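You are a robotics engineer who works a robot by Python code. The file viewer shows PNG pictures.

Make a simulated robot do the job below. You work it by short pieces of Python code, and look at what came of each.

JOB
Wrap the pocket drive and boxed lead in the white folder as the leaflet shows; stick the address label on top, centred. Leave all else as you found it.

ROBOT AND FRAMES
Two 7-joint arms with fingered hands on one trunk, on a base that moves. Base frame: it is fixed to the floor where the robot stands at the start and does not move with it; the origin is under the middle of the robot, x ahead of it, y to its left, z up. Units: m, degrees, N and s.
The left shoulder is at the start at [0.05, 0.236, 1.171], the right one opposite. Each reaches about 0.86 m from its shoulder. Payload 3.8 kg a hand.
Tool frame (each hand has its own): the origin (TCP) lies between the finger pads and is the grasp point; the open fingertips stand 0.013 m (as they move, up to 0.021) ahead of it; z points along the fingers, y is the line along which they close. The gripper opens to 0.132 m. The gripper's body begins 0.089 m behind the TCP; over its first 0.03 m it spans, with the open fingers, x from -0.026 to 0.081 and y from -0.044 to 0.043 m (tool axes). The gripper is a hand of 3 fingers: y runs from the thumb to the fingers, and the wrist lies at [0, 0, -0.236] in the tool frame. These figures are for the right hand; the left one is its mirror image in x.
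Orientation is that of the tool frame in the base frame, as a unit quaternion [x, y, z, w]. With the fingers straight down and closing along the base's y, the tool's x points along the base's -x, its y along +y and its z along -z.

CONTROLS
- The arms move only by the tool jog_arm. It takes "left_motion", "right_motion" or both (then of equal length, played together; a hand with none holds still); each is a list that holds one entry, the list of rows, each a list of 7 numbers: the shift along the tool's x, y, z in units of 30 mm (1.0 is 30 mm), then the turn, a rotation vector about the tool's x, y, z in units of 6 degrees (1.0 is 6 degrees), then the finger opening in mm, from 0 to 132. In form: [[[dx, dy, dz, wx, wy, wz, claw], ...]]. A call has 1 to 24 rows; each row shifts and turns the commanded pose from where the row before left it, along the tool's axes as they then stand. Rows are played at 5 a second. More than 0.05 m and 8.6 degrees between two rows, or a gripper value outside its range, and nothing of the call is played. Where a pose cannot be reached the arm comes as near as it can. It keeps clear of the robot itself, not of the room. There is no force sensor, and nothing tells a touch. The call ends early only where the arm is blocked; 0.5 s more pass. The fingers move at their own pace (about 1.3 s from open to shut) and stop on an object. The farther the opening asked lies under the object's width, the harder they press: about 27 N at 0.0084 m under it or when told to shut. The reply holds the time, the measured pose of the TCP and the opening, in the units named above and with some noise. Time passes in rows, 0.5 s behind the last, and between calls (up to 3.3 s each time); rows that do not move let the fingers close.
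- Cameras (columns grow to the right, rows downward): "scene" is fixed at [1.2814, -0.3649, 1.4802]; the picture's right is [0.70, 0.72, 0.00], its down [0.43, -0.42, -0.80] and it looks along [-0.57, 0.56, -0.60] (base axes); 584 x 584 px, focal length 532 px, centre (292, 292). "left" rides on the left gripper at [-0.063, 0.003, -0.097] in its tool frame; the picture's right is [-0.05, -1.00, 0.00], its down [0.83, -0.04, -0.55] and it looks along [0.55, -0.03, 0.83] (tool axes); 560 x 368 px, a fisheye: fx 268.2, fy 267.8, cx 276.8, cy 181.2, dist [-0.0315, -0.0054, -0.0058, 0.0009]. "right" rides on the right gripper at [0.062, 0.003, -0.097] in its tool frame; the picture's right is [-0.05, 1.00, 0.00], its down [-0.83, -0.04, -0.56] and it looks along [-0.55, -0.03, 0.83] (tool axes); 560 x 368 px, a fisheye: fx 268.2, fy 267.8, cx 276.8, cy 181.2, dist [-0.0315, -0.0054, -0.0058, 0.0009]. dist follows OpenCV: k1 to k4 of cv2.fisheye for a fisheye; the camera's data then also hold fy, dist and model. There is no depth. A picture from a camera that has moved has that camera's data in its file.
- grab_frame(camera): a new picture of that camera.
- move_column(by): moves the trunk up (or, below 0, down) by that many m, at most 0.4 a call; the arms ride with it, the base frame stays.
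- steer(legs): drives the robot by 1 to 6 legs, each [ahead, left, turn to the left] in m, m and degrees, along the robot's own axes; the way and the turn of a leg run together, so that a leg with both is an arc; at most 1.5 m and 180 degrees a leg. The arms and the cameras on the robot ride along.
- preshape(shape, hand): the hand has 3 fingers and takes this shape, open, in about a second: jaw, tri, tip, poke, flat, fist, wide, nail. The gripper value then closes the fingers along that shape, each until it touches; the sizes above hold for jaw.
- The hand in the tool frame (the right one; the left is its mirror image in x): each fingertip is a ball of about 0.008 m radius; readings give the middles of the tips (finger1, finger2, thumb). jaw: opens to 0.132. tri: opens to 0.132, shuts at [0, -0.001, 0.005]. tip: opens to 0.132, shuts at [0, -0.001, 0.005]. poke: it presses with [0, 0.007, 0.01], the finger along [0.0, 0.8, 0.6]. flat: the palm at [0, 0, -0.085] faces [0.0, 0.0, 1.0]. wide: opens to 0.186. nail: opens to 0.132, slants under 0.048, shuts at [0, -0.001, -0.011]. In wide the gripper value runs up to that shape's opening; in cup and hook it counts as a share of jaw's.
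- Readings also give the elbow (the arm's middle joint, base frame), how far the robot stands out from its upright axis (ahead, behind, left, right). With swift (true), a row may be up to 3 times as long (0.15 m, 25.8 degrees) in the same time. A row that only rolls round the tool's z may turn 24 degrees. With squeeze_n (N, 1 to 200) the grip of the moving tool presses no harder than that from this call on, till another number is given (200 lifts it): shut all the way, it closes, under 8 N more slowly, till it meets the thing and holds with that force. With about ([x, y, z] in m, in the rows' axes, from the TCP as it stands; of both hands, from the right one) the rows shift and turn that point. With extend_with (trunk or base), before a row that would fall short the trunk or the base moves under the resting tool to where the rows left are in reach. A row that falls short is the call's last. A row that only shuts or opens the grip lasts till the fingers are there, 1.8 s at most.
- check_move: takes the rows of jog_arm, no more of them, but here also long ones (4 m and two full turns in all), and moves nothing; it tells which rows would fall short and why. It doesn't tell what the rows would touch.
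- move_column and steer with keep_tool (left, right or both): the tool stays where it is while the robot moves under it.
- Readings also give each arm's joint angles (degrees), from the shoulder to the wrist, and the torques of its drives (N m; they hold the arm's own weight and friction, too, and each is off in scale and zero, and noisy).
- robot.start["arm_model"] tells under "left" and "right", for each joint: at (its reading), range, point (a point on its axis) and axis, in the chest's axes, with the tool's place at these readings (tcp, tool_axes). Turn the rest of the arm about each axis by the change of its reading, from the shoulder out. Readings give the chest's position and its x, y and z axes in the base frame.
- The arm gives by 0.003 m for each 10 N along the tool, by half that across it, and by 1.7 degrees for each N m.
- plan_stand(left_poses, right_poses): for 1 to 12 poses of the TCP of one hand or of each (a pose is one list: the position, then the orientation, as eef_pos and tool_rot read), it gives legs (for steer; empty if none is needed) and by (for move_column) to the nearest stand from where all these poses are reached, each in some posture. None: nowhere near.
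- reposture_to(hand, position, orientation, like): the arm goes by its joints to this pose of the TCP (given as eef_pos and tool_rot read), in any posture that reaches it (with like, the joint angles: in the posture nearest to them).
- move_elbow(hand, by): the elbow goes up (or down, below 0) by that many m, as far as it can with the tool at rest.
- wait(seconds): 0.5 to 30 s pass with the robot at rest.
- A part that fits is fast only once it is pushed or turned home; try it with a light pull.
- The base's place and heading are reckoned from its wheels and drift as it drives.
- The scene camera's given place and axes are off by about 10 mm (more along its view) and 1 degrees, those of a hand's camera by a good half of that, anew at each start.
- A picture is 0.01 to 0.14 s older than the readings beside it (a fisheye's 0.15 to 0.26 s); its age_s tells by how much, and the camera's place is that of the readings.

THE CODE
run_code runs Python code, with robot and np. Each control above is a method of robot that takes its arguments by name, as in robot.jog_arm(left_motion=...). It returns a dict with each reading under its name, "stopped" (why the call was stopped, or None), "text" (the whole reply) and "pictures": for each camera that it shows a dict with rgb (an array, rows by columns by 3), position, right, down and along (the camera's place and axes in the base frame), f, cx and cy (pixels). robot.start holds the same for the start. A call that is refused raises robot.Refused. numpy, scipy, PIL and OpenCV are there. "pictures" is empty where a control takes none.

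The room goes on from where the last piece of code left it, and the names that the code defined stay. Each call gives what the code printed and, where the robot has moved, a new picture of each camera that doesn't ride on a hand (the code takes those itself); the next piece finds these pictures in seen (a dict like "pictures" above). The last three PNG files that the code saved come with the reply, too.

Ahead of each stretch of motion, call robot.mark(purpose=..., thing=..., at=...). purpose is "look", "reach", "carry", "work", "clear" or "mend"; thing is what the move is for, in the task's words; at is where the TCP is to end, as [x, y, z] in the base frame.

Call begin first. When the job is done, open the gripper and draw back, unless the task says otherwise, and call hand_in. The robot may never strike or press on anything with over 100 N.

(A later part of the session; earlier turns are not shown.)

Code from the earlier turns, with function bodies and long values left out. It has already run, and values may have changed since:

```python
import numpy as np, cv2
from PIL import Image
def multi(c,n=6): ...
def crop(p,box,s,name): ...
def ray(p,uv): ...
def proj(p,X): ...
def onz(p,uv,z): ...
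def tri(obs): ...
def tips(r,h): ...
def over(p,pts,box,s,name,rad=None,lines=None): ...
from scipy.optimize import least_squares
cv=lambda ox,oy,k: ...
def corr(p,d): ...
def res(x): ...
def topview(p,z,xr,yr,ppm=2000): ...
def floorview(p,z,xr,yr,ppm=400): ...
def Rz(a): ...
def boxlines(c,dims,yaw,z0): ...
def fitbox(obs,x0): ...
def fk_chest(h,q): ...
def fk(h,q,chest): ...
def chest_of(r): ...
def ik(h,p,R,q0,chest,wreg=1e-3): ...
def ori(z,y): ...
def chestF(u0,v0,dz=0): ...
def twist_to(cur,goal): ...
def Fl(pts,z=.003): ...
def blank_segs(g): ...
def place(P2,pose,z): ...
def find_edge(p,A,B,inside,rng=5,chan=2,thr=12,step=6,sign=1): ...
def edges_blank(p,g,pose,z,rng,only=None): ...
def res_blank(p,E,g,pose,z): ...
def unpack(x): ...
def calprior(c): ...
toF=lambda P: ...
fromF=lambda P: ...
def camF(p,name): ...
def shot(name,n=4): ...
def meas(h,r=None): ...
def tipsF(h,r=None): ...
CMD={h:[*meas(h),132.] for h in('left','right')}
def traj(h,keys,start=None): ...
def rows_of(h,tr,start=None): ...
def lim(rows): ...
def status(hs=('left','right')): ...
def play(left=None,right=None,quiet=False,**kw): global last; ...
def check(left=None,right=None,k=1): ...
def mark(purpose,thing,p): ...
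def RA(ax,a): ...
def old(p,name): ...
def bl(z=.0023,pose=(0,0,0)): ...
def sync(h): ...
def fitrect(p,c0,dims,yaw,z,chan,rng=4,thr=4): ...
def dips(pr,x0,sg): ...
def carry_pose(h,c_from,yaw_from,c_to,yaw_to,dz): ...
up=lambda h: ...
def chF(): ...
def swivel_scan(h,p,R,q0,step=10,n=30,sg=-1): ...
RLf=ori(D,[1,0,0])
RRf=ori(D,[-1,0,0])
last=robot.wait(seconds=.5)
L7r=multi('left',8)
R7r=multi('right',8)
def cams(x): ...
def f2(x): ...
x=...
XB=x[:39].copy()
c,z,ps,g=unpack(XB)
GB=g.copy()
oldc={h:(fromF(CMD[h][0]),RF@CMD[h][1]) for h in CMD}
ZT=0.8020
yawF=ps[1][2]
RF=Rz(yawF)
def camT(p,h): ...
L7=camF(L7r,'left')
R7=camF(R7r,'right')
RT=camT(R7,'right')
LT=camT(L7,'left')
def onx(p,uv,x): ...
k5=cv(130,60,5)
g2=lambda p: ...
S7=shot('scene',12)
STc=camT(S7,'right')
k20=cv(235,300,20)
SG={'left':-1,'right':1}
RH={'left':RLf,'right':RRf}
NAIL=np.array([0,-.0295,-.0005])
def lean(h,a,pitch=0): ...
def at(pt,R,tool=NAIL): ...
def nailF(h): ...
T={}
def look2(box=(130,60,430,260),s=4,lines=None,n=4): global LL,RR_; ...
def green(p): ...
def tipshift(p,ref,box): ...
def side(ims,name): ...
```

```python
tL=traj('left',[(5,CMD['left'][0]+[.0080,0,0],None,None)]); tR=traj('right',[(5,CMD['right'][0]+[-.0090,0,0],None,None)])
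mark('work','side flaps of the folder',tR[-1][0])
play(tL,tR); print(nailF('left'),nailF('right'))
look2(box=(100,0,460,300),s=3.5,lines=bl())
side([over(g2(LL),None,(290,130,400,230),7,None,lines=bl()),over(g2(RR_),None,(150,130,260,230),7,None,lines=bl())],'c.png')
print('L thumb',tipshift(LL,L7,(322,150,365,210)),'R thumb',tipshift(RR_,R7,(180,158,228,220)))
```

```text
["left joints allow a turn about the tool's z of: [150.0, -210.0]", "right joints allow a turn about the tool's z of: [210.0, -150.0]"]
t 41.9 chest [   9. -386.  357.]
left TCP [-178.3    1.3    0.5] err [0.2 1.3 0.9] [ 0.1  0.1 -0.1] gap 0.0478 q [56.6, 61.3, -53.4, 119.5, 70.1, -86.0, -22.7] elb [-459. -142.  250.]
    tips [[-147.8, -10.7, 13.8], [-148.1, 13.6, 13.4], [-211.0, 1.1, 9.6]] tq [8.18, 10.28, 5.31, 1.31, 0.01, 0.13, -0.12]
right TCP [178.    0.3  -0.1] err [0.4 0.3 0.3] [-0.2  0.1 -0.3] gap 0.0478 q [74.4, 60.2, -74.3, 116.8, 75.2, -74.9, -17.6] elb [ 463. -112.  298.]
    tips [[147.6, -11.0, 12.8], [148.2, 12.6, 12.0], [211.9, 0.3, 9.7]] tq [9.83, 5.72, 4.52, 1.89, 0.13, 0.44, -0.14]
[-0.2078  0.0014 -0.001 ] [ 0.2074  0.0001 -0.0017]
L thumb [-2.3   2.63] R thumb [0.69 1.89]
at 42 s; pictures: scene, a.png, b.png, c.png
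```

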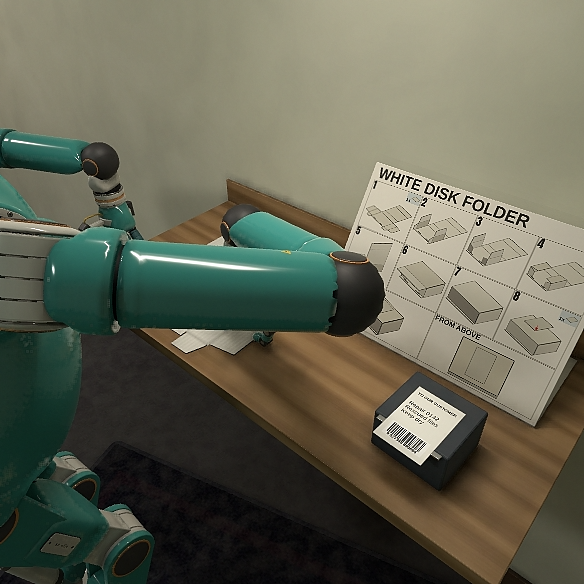

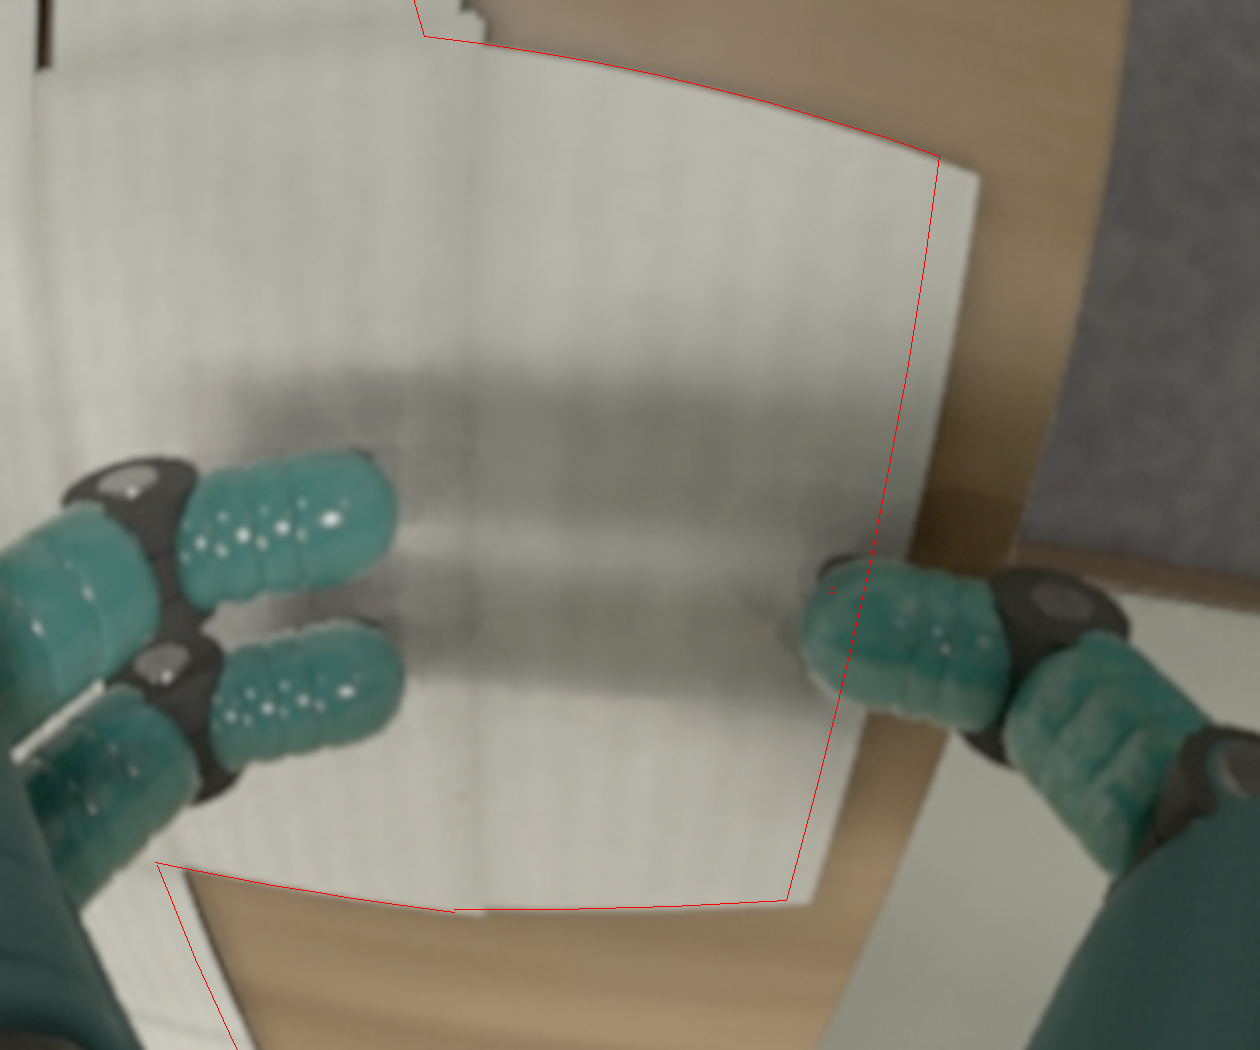

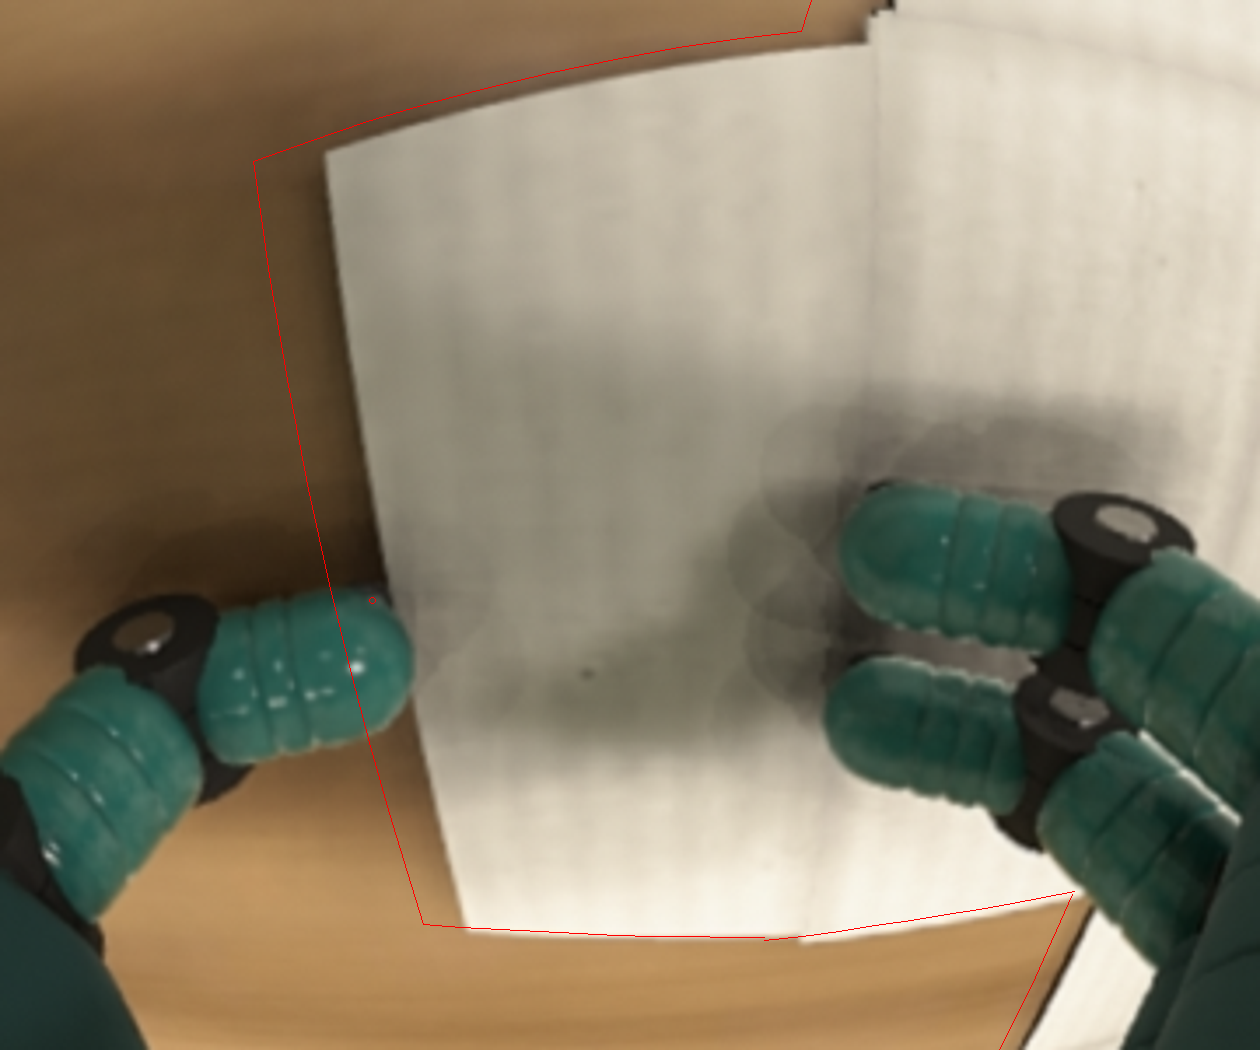

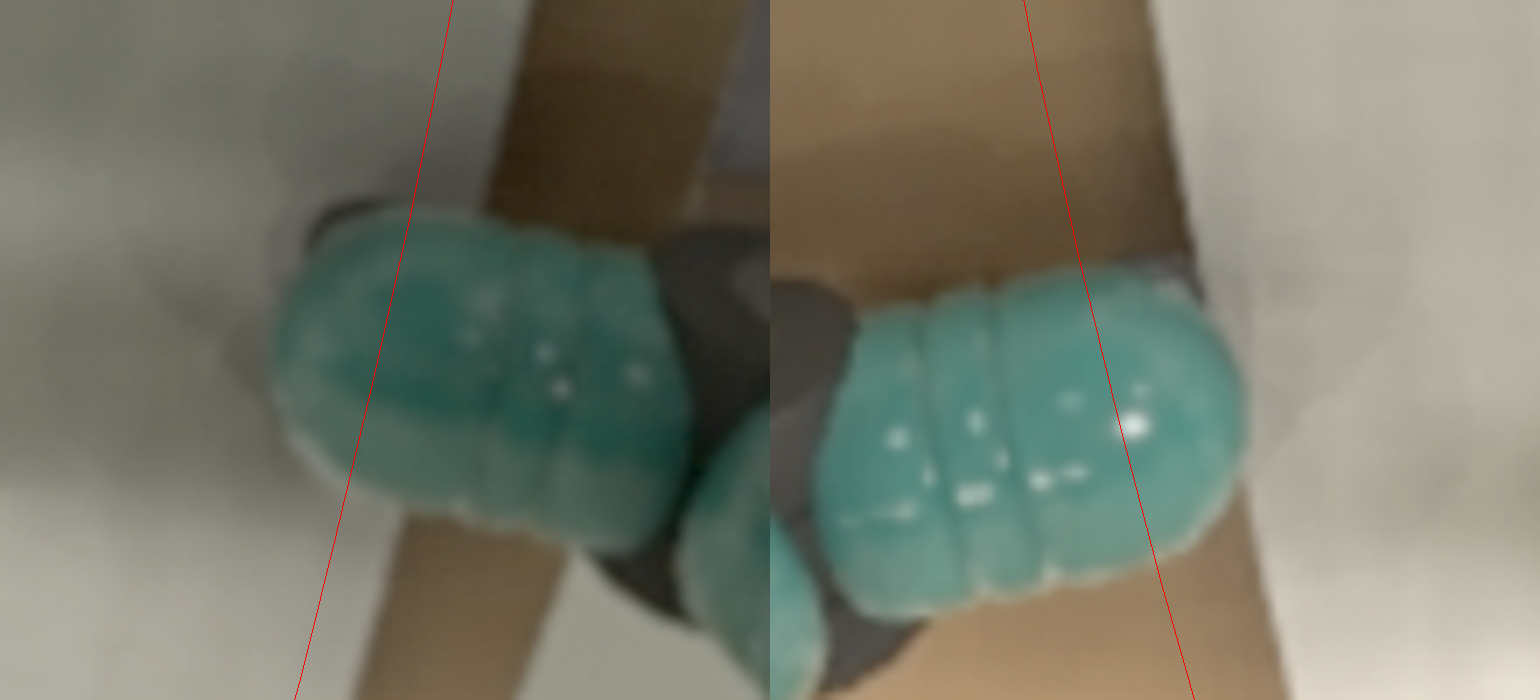

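```python
def fit_pose(cams_,pose,z=.0024,only=None,rngs=(14,6,3),freez=False):
    x=np.r_[pose,z]
    for rng in rngs:
        Es=[edges_blank(p,GB,x[:3],x[3],rng,only) for p in cams_]
        ff=lambda x:np.concatenate([res_blank(p,E,GB,x[:3],x[3]) for p,E in zip(cams_,Es)]+[[(x[3]-z)/(.01 if freez else 1e-5)]])
        so=least_squares(ff,x,loss='soft_l1',f_scale=.7,x_scale=[.001,.001,.1,.001]); x=so.x
    return x,[len(E) for E in Es],round(float(np.median(np.abs(so.fun))),2)
print(fit_pose([LL],[-.006,0,0],freez=True)); print(fit_pose([RR_],[-.006,0,0],freez=True)); BP=fit_pose([LL,RR_],[-.006,0,0])[0][:3]; print(BP)
print('desk edge',onz(LL,cv(100,0,3.5)(1015,560),0),onz(LL,cv(100,0,3.5)(1125,10),0))
pl_=CMD['left'][0]; pr_=CMD['right'][0]
tL=traj('left',[(4,pl_+[-.0145,0,0],None,None),(7,pl_+[-.0145,0,-.0042],None,None)])
tR=traj('right',[(4,pr_+[.002,0,0],None,None),(7,pr_+[.002,0,-.0035],None,None)])
mark('mend','side flaps of the folder',tL[-1][0])
play(tL,tR); print(nailF('left'),nailF('right'),last['left_fingertips'],last['right_fingertips'])
look2(box=(100,0,460,300),s=3.5,lines=bl(pose=BP))
side([over(g2(LL),None,(290,130,400,230),7,None),over(g2(RR_),None,(150,130,260,230),7,None)],'c.png')
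print('L thumb',tipshift(LL,L7,(322,150,365,210)),'R thumb',tipshift(RR_,R7,(180,158,228,220)))
print('L fingers',tipshift(LL,L7,(180,120,225,225)),'R fingers',tipshift(RR_,R7,(328,128,370,235)))
```

```text
(array([-0.0048,  0.0001, -0.3262,  0.0014]), [105], 0.1)
(array([-0.0075,  0.0018, -0.3502,  0.0033]), [116], 0.07)
[-0.0071  0.0011 -0.1151]
desk edge [-0.2312 -0.0065  0.    ] [-0.2322 -0.0787  0.    ]
["left joints allow a turn about the tool's z of: [150.0, -210.0]", "right joints allow a turn about the tool's z of: [210.0, -150.0]"]
t 43.9 chest [   9. -387.  358.]
left TCP [-193.8    0.9   -3.4] err [-0.8  0.9  1.2] [ 0.   0.2 -0. ] gap 0.0449 q [55.1, 63.3, -52.9, 119.3, 70.3, -84.6, -24.7] elb [-469. -148.  252.]
    tips [[-163.2, -11.1, 9.9], [-163.6, 13.2, 9.4], [-226.5, 0.6, 5.7]] tq [7.45, 10.43, 4.56, 1.13, -0.01, 0.11, -0.05]
right TCP [177.3  -0.7  -3.9] err [-2.3 -0.7  0. ] [-0.4  0.1 -0.2] gap 0.0452 q [74.1, 60.3, -74.4, 116.6, 74.9, -74.7, -17.8] elb [ 463. -112.  301.]
    tips [[146.9, -11.9, 9.1], [147.5, 11.7, 8.2], [210.2, -1.4, 7.6]] tq [9.1, 5.4, 3.62, 1.63, 0.12, 0.19, -0.1]
[-0.2233  0.0009 -0.0049] [ 0.2067 -0.0008 -0.0055] [[-0.0119, 0.0314, -0.0112], [0.0124, 0.031, -0.0108], [-0.0003, -0.032, -0.0113]] [[0.0114, 0.0312, -0.0107], [-0.0122, 0.0306, -0.01], [0.0007, -0.032, -0.0138]]
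L thumb [-2.86  2.81] R thumb [1.75 2.76]
L fingers [-1.68 -0.43] R fingers [ 0.8  -0.59]
at 44 s; pictures: scene, a.png, b.png, c.png
```

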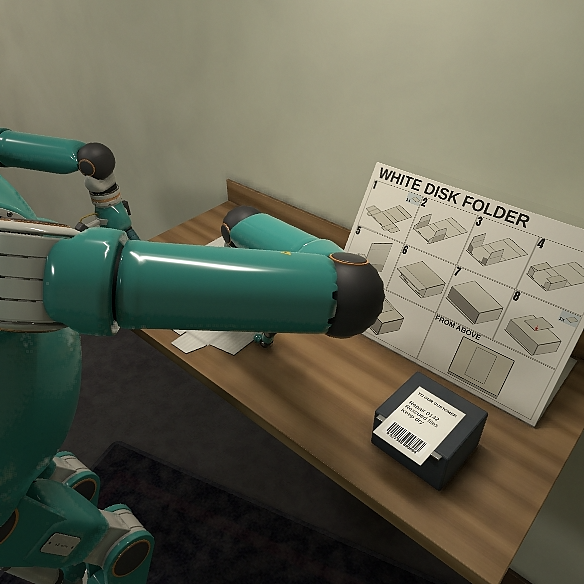

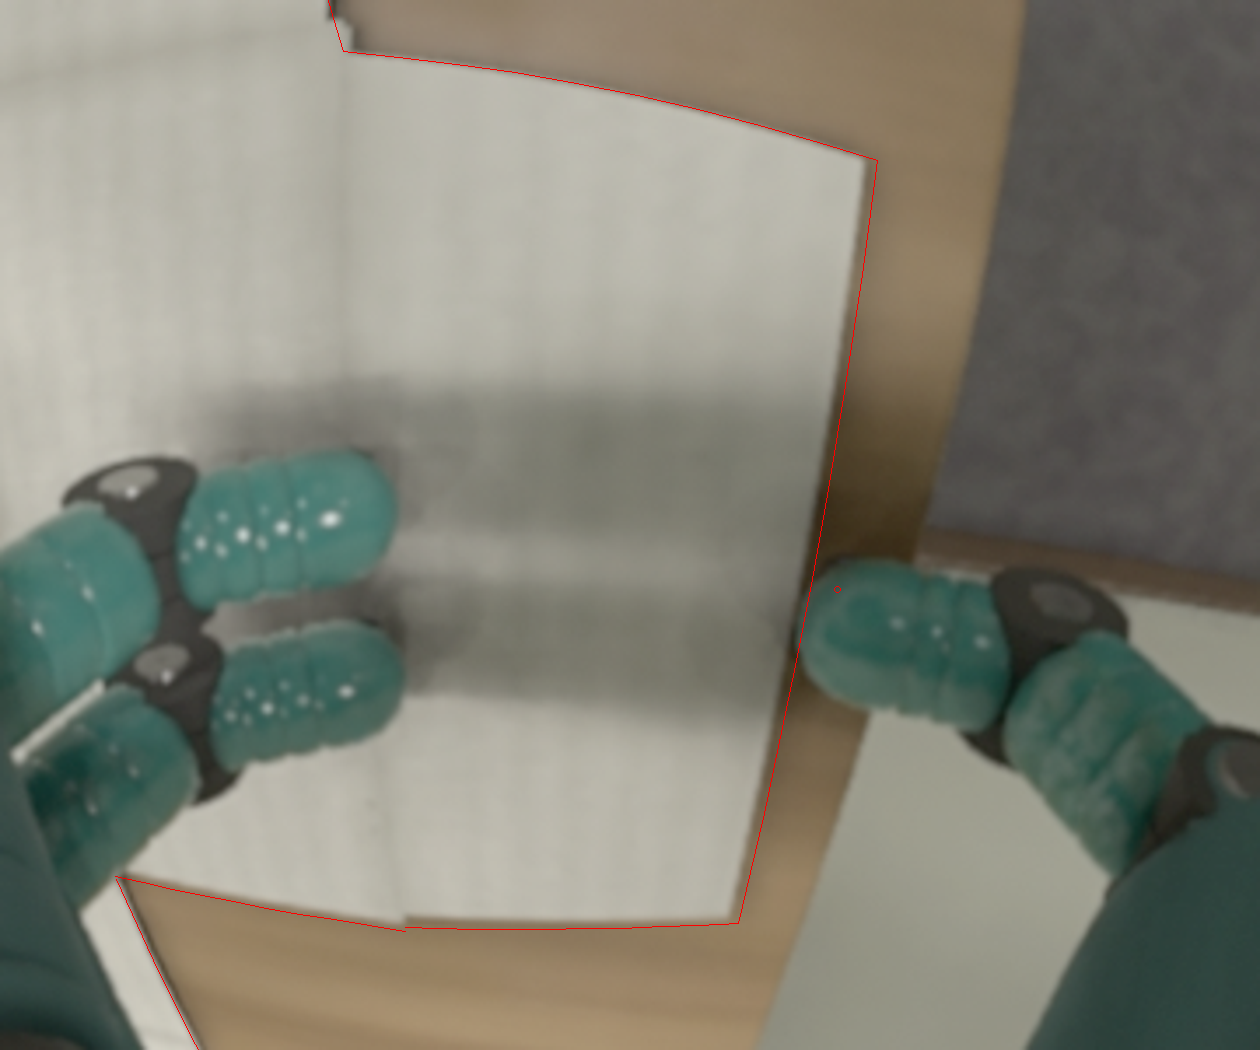

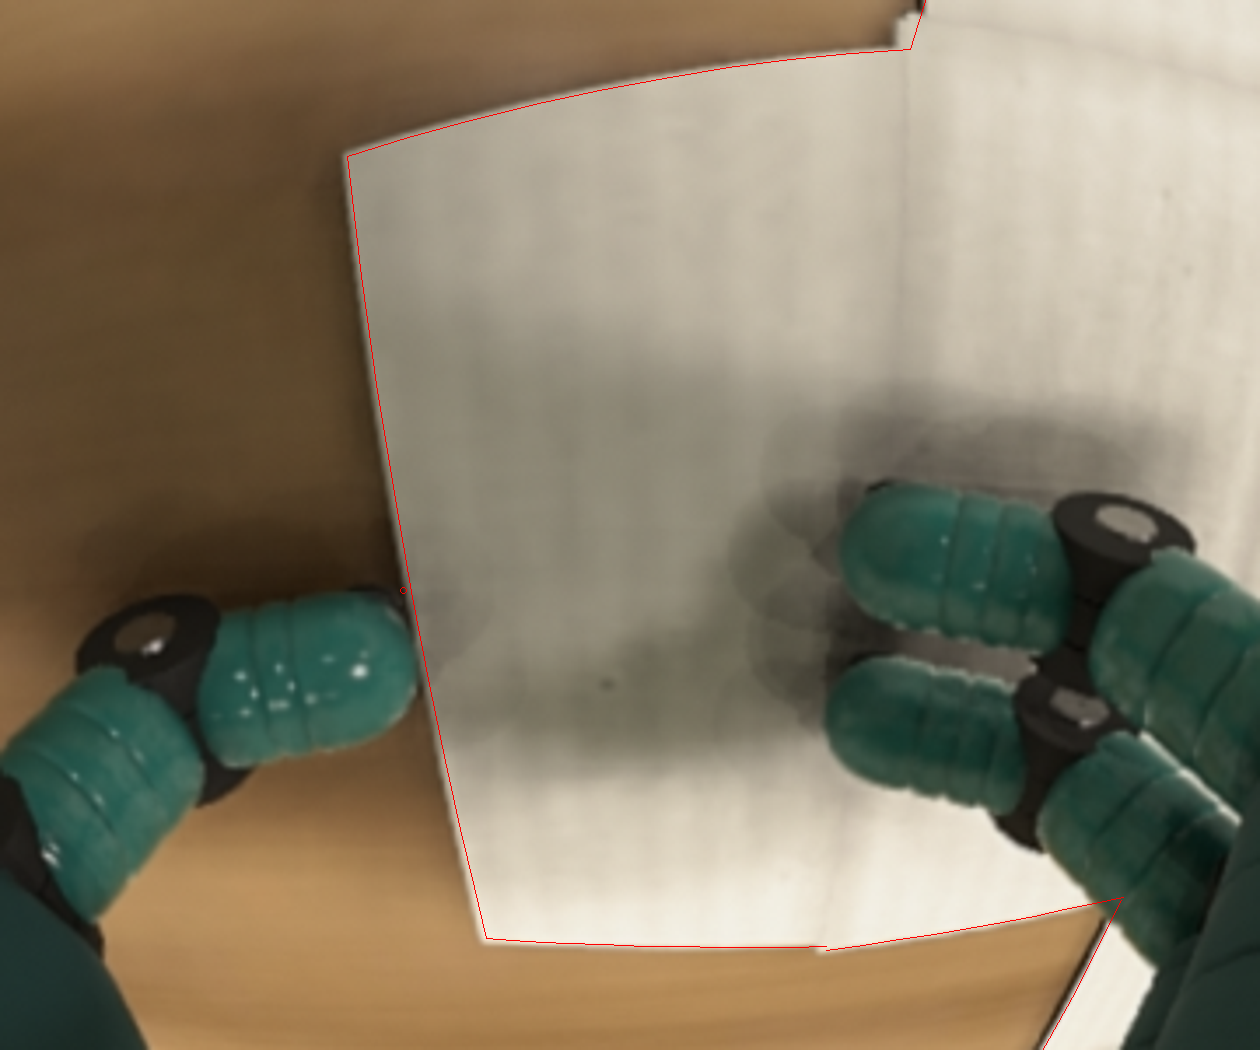

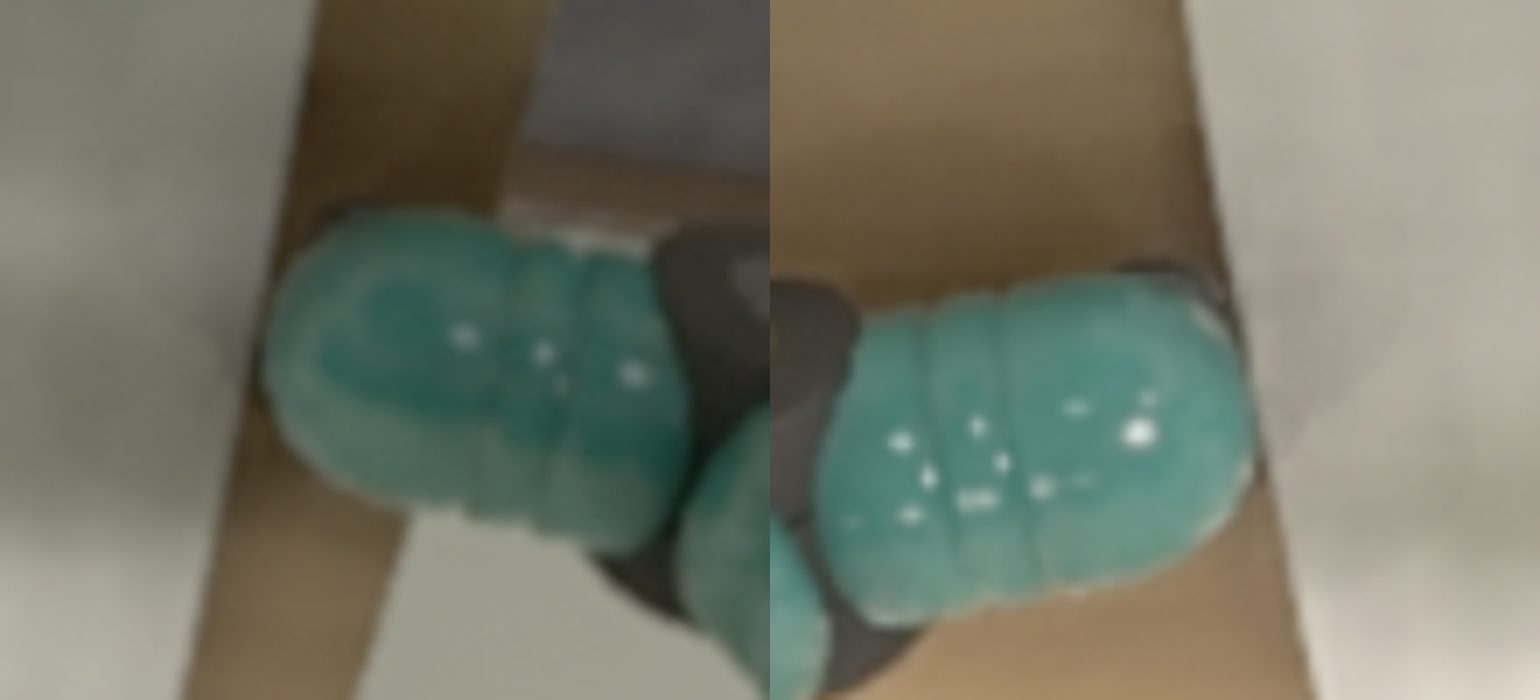

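```python
pl_=CMD['left'][0]; pr_=CMD['right'][0]
tL=traj('left',[(3,pl_+[.004,0,-.001],None,None),(7,pl_+[.0085,0,-.001],None,None)])
tR=traj('right',[(3,pr_+[0,0,-.0005],None,None),(7,pr_+[-.004,0,-.0005],None,None)])
mark('work','side flaps of the folder',tR[-1][0])
play(tL,tR); print(nailF('left'),nailF('right'),last['left_fingertips'],last['right_fingertips'])
look2(box=(100,0,460,300),s=3.5,lines=bl(pose=BP))
side([over(g2(LL),None,(290,130,400,230),7,None),over(g2(RR_),None,(150,130,260,230),7,None)],'c.png')
print('L thumb',tipshift(LL,L7,(322,150,365,210)),'R thumb',tipshift(RR_,R7,(180,158,228,220)))
print(fit_pose([LL],BP,freez=True)); print(fit_pose([RR_],BP,freez=True))
```

```text
["left joints allow a turn about the tool's z of: [150.0, -210.0]", "right joints allow a turn about the tool's z of: [210.0, -160.0]"]
t 45.8 chest [  10. -386.  357.]
left TCP [-187.6    0.9   -4.2] err [-3.   0.9  1.4] [0.  0.5 0.2] gap 0.0476 q [55.9, 62.0, -53.4, 119.1, 69.8, -85.7, -23.6] elb [-460. -145.  250.]
    tips [[-156.9, -10.9, 8.9], [-157.3, 13.4, 8.5], [-222.4, 1.5, 6.8]] tq [7.24, 5.92, 4.8, 1.67, 0.15, 1.51, -0.21]
right TCP [176.9  -0.2  -2.4] err [ 1.4 -0.2  2. ] [-0.3 -0.2 -0.3] gap 0.0477 q [74.4, 59.7, -74.5, 116.5, 74.7, -75.3, -17.3] elb [ 460. -114.  301.]
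    tips [[146.4, -11.4, 10.4], [147.1, 12.2, 9.5], [211.5, 0.1, 7.5]] tq [8.62, 3.3, 3.53, 2.5, 0.35, 1.28, -0.11]
[-0.217   0.0008 -0.0055] [ 0.2064 -0.0004 -0.0038] [[-0.0119, 0.0314, -0.0112], [0.0124, 0.031, -0.0108], [0.0008, -0.0341, -0.0131]] [[0.0114, 0.0312, -0.0107], [-0.0122, 0.0306, -0.01], [-0.0005, -0.0339, -0.0121]]
L thumb [1.36 2.84] R thumb [-2.19  2.09]
(array([-0.0065,  0.0017, -0.1886,  0.0019]), [113], 0.06)
(array([-0.0037,  0.0014, -0.3705,  0.0028]), [116], 0.09)
at 46 s; pictures: scene, a.png, b.png, c.png
```

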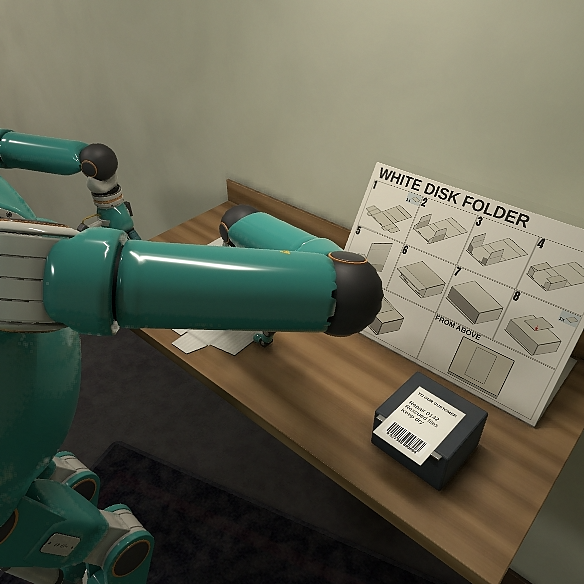

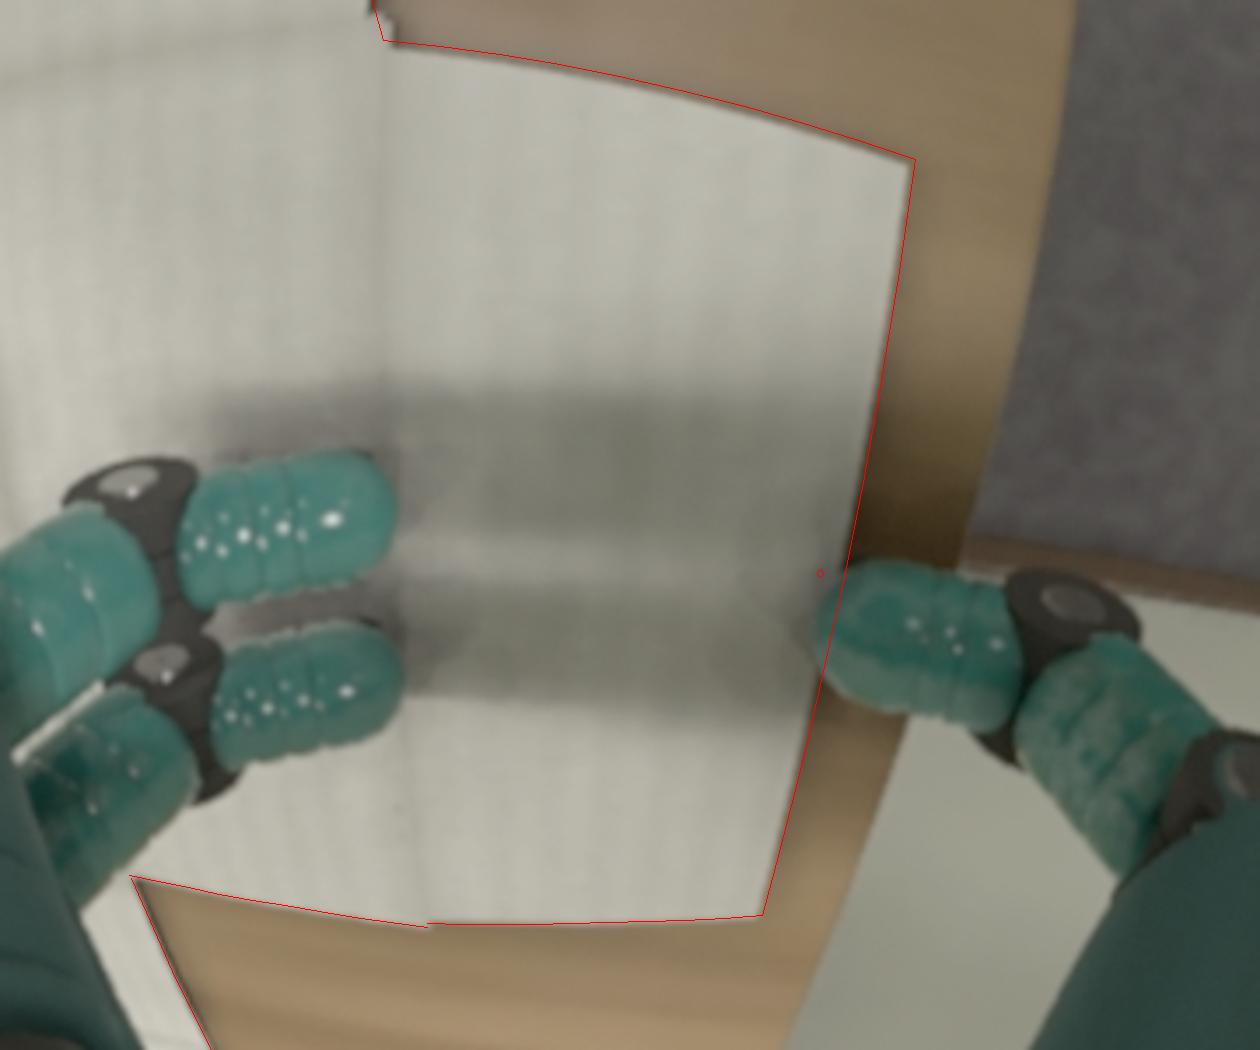

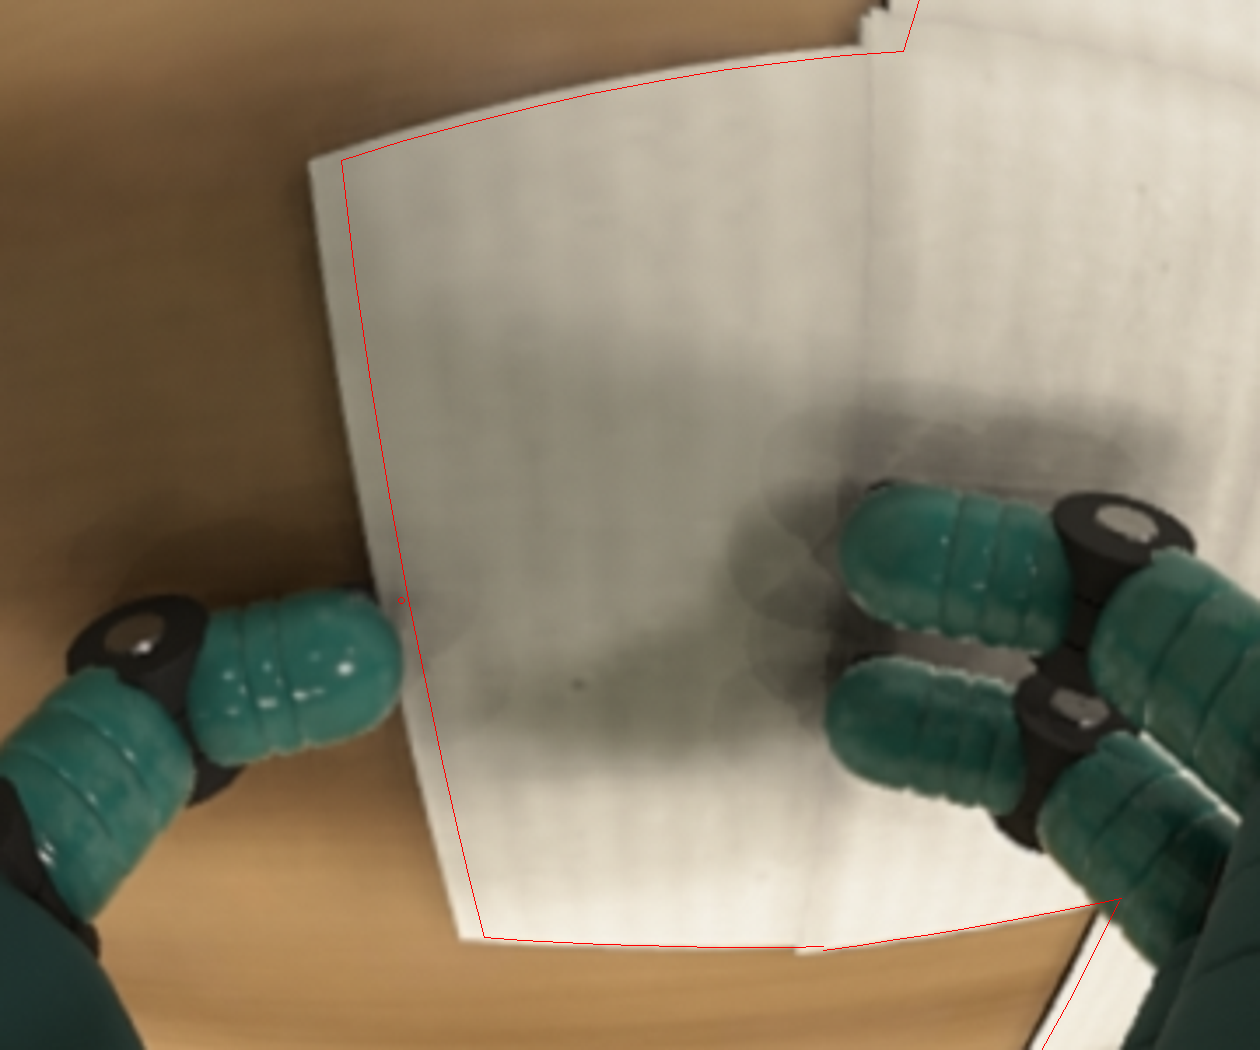

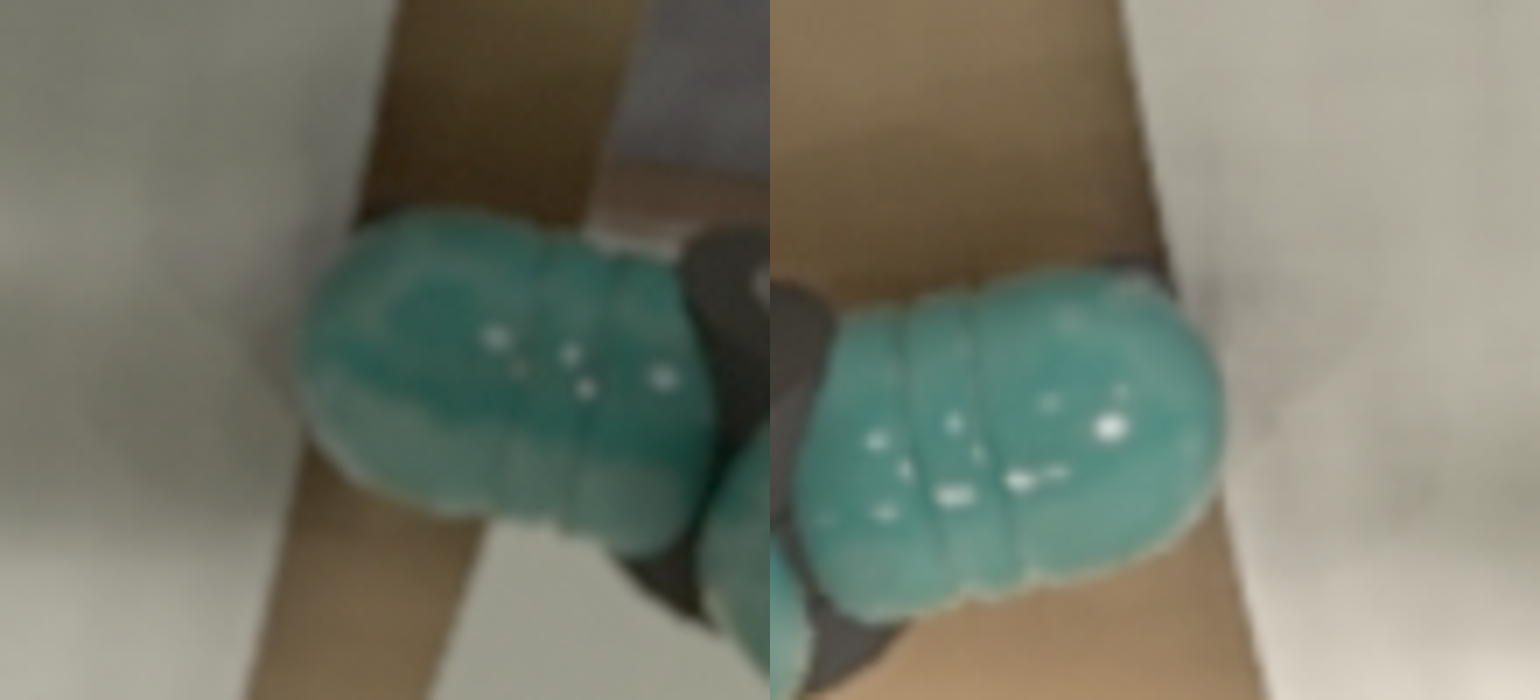

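```python
UC=-.005
HG={h:np.array([UC+SG[h]*.0967,0,-.003]) for h in SG}
def cn(h): return CMD[h][0]+CMD[h][1]@NAIL
def polar(h,pt): d=pt-HG[h]; return np.hypot(d[0],d[2]),np.degrees(np.arctan2(d[2],SG[h]*d[0]))
def arcpt(h,r,a,v=0): a=np.radians(a); return HG[h]+[SG[h]*r*np.cos(a),v,r*np.sin(a)]
T={}
for h in SG:
    r0,a0=polar(h,cn(h)); print(h,r0,a0); R=lean(h,4)
    T[h]=traj(h,[(i,at(arcpt(h,r0-dr,a),R),R,None) for i,a,dr in((2,1,0),(4,6,.0003),(6,12,.0007),(8,19,.001),(10,25,.001))])
mark('work','side flaps of the folder',T['right'][-1][0])
play(T['left'],T['right']); print(nailF('left'),nailF('right'))
def side_lines(h,a1,a2=0,a3=0,pose=(0,0,0),th=.0012):
    """wall, top flap and ear of one side; a1 wall, a2 top flap, a3 ear"""
    s=SG[h]; e1=np.array([s*np.cos(np.radians(a1)),0,np.sin(np.radians(a1))]); n1=np.array([-s*e1[2],0,s*e1[0]]); e2=np.array([s*np.cos(np.radians(a1+a2)),0,np.sin(np.radians(a1+a2))])
    H=np.array([s*.0967,0,th]); V=np.array([0,1.,0]); K=H+.0592*e1
    wall=[H-.0672*V,H+.069*V,K+.069*V,K-.0672*V,H-.0672*V]
    top=[K-.0641*V,K+.0552*e2-.0551*V,K+.0552*e2+.0578*V,K+.067*V]
    e3=-V*np.cos(np.radians(a3))+n1*np.sin(np.radians(a3)); E=H-.0672*V
    ear=[E+.0033*e1,E+.0033*e1+.04*e3,E+.0457*e1+.04*e3,E+.058*e1]
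    Q=Rz(pose[2]); return [np.array(l)@Q.T+[pose[0],pose[1],0] for l in(wall,top,ear)]
look2(box=(0,0,560,368),s=2.5,lines=side_lines('left',25,pose=(UC,.0015,-.3))+side_lines('right',25,pose=(UC,.0015,-.3)))
```

```text
left 0.11237851218093252 -2.1418536850410757
right 0.11333971060488905 -1.5167447935224956
["left joints allow a turn about the tool's z of: [150.0, -200.0]", "right joints allow a turn about the tool's z of: [190.0, -150.0]"]
t 48.2 chest [   9. -384.  356.]
left TCP [-177.4    1.    47. ] err [-4.2  1.   1.4] [0.  0.3 0.1] gap 0.0482 q [60.8, 62.9, -50.1, 122.5, 75.9, -90.7, -20.4] elb [-459. -130.  269.]
    tips [[-146.7, -10.8, 60.2], [-147.1, 13.5, 59.8], [-210.5, 1.4, 56.2]] tq [8.59, 5.41, 5.57, 1.49, 0.36, 1.16, -0.08]
right TCP [167.9  -0.4  45.9] err [ 3.9 -0.4 -0.1] [-0.3 -0.1 -0.5] gap 0.0479 q [80.1, 61.4, -72.3, 119.8, 80.8, -79.0, -15.0] elb [ 460. -108.  325.]
    tips [[137.4, -11.5, 58.8], [138.2, 12.1, 57.9], [200.9, -0.8, 54.1]] tq [9.92, 2.2, 4.87, 2.72, 0.57, 1.84, -0.13]
[-0.2068  0.0009  0.0456] [ 0.1974 -0.0007  0.0444]
at 49 s; pictures: scene, a.png, b.png
```

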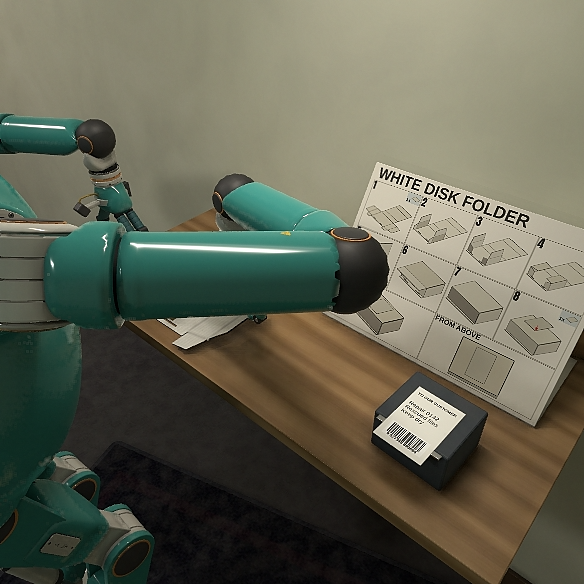

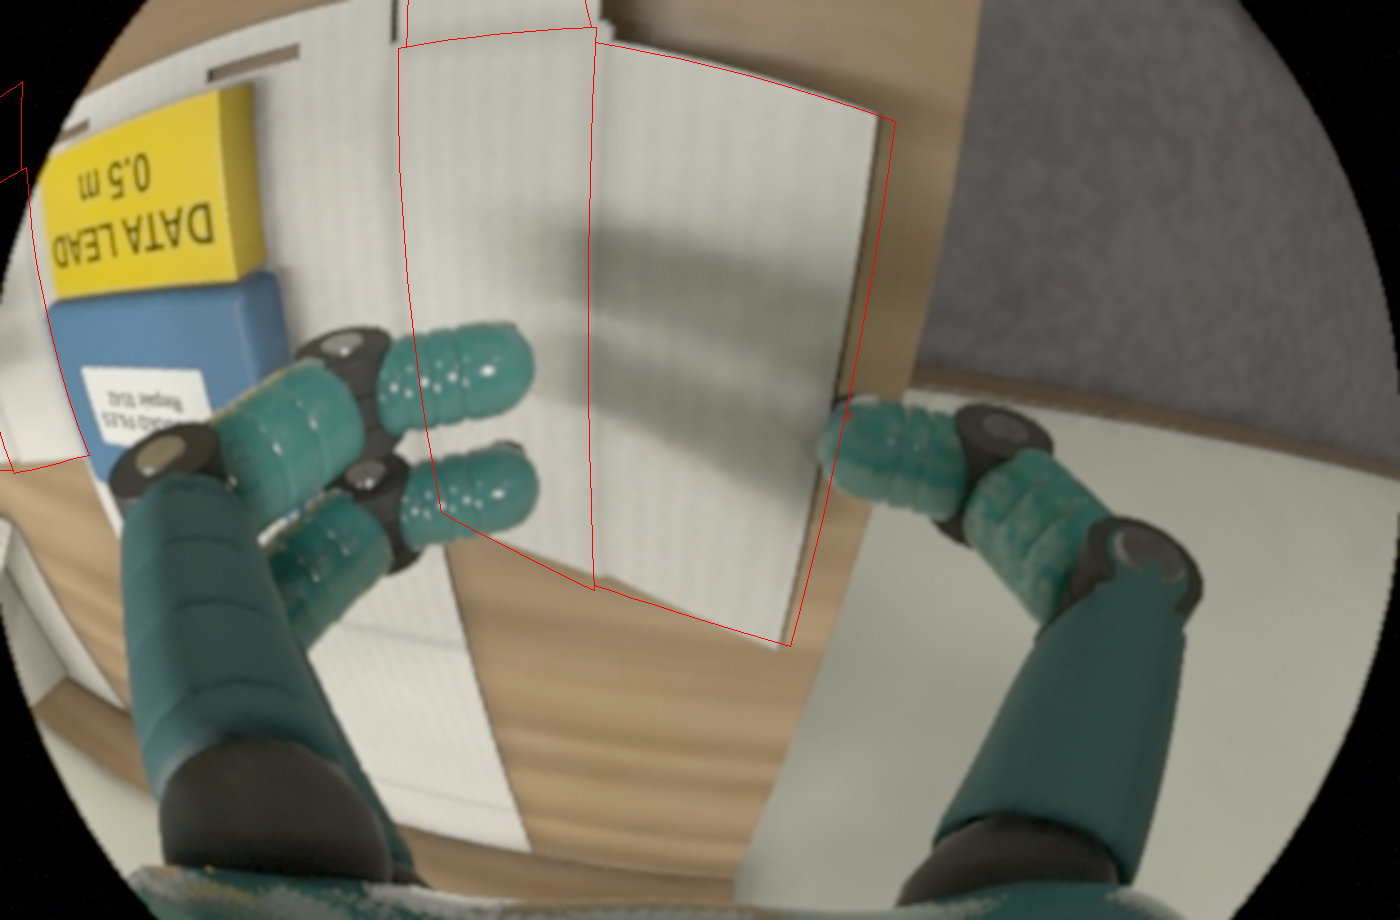

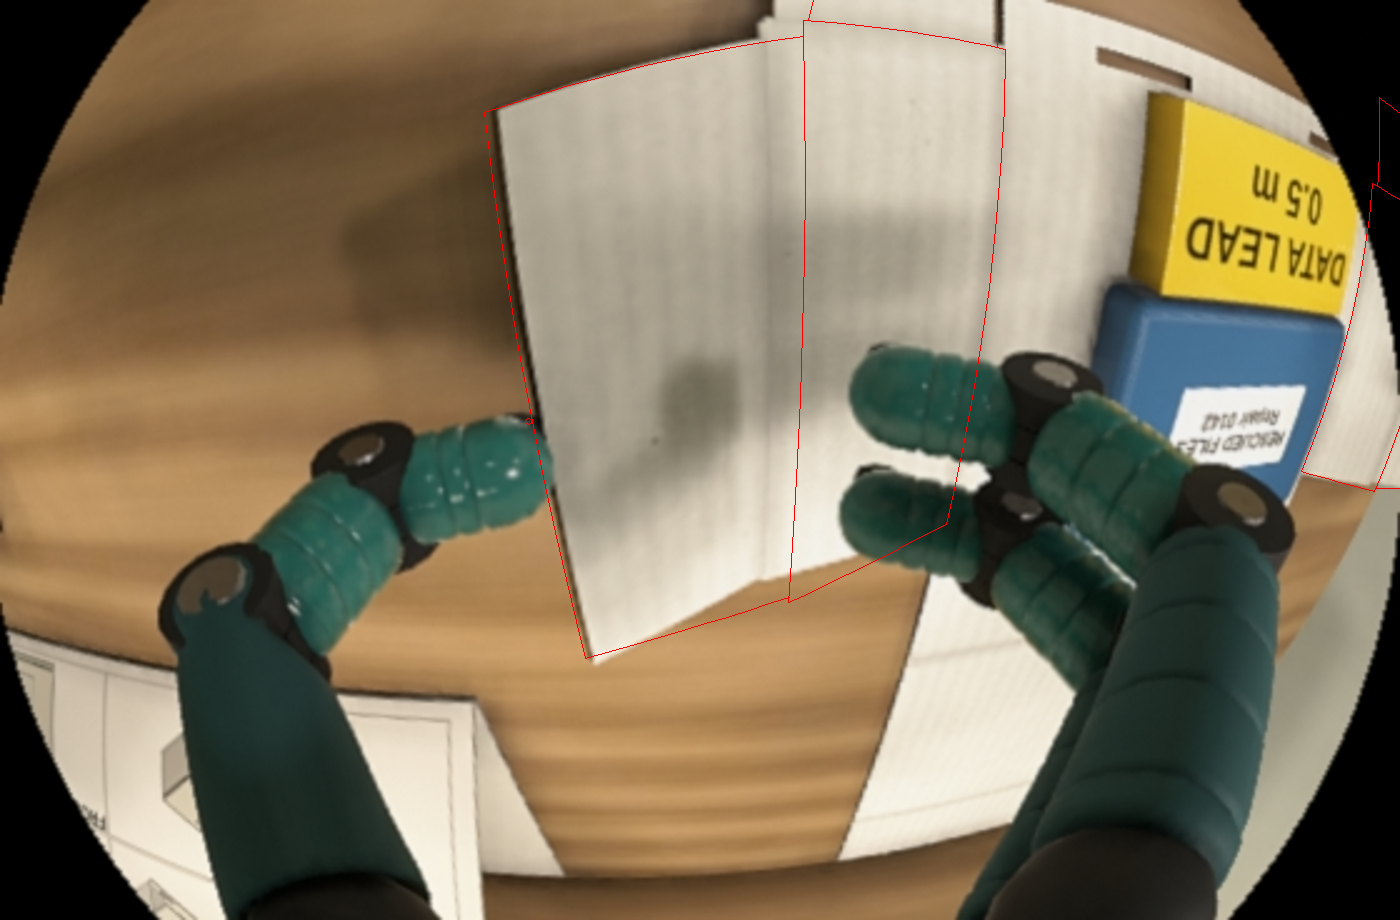

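```python
T={}
for h in SG:
    r0,a0=polar(h,cn(h)); R=lean(h,4); r1={'left':.1135,'right':.1138}[h]
    T[h]=traj(h,[(i,at(arcpt(h,r0+(r1-r0)*f,a),R),R,None) for i,a,f in((2,30,.4),(4,37,.8),(6,44,1),(8,51,1),(10,55,1))])
mark('work','side flaps of the folder',T['right'][-1][0])
play(T['left'],T['right']); print([polar(h,nailF(h)) for h in SG])
look2(box=(0,0,560,368),s=2.5,lines=side_lines('left',50,10,pose=(UC,.0015,-.3))+side_lines('right',50,10,pose=(UC,.0015,-.3)))
```

```text
["left joints allow a turn about the tool's z of: [160.0, -190.0]", "right joints allow a turn about the tool's z of: [180.0, -160.0]"]
t 51.2 chest [   9. -384.  356.]
left TCP [-137.2    2.1   91.9] err [0.1 2.1 0.4] [-0.  -0.1  0.2] gap 0.0448 q [68.1, 58.1, -49.0, 123.0, 80.5, -96.6, -13.8] elb [-432. -100.  280.]
    tips [[-106.6, -9.7, 105.3], [-107.1, 14.6, 104.9], [-170.3, 1.9, 101.0]] tq [8.94, 8.36, 5.58, 0.4, 0.03, 0.08, -0.15]
right TCP [127.    0.4  90.7] err [-0.5  0.4 -1.1] [-0.2  0.1 -0.2] gap 0.0444 q [86.0, 56.6, -69.5, 119.4, 85.8, -83.7, -10.2] elb [433. -78. 340.]
    tips [[96.6, -10.9, 103.6], [97.2, 12.7, 102.8], [159.6, 0.5, 100.1]] tq [10.09, 5.27, 4.39, 0.35, 0.12, 0.1, -0.12]
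[(np.float64(0.11365995923660424), np.float64(55.14398837302828)), (np.float64(0.11258698732892802), np.float64(54.89130259276961))]
at 51 s; pictures: scene, a.png, b.png
```

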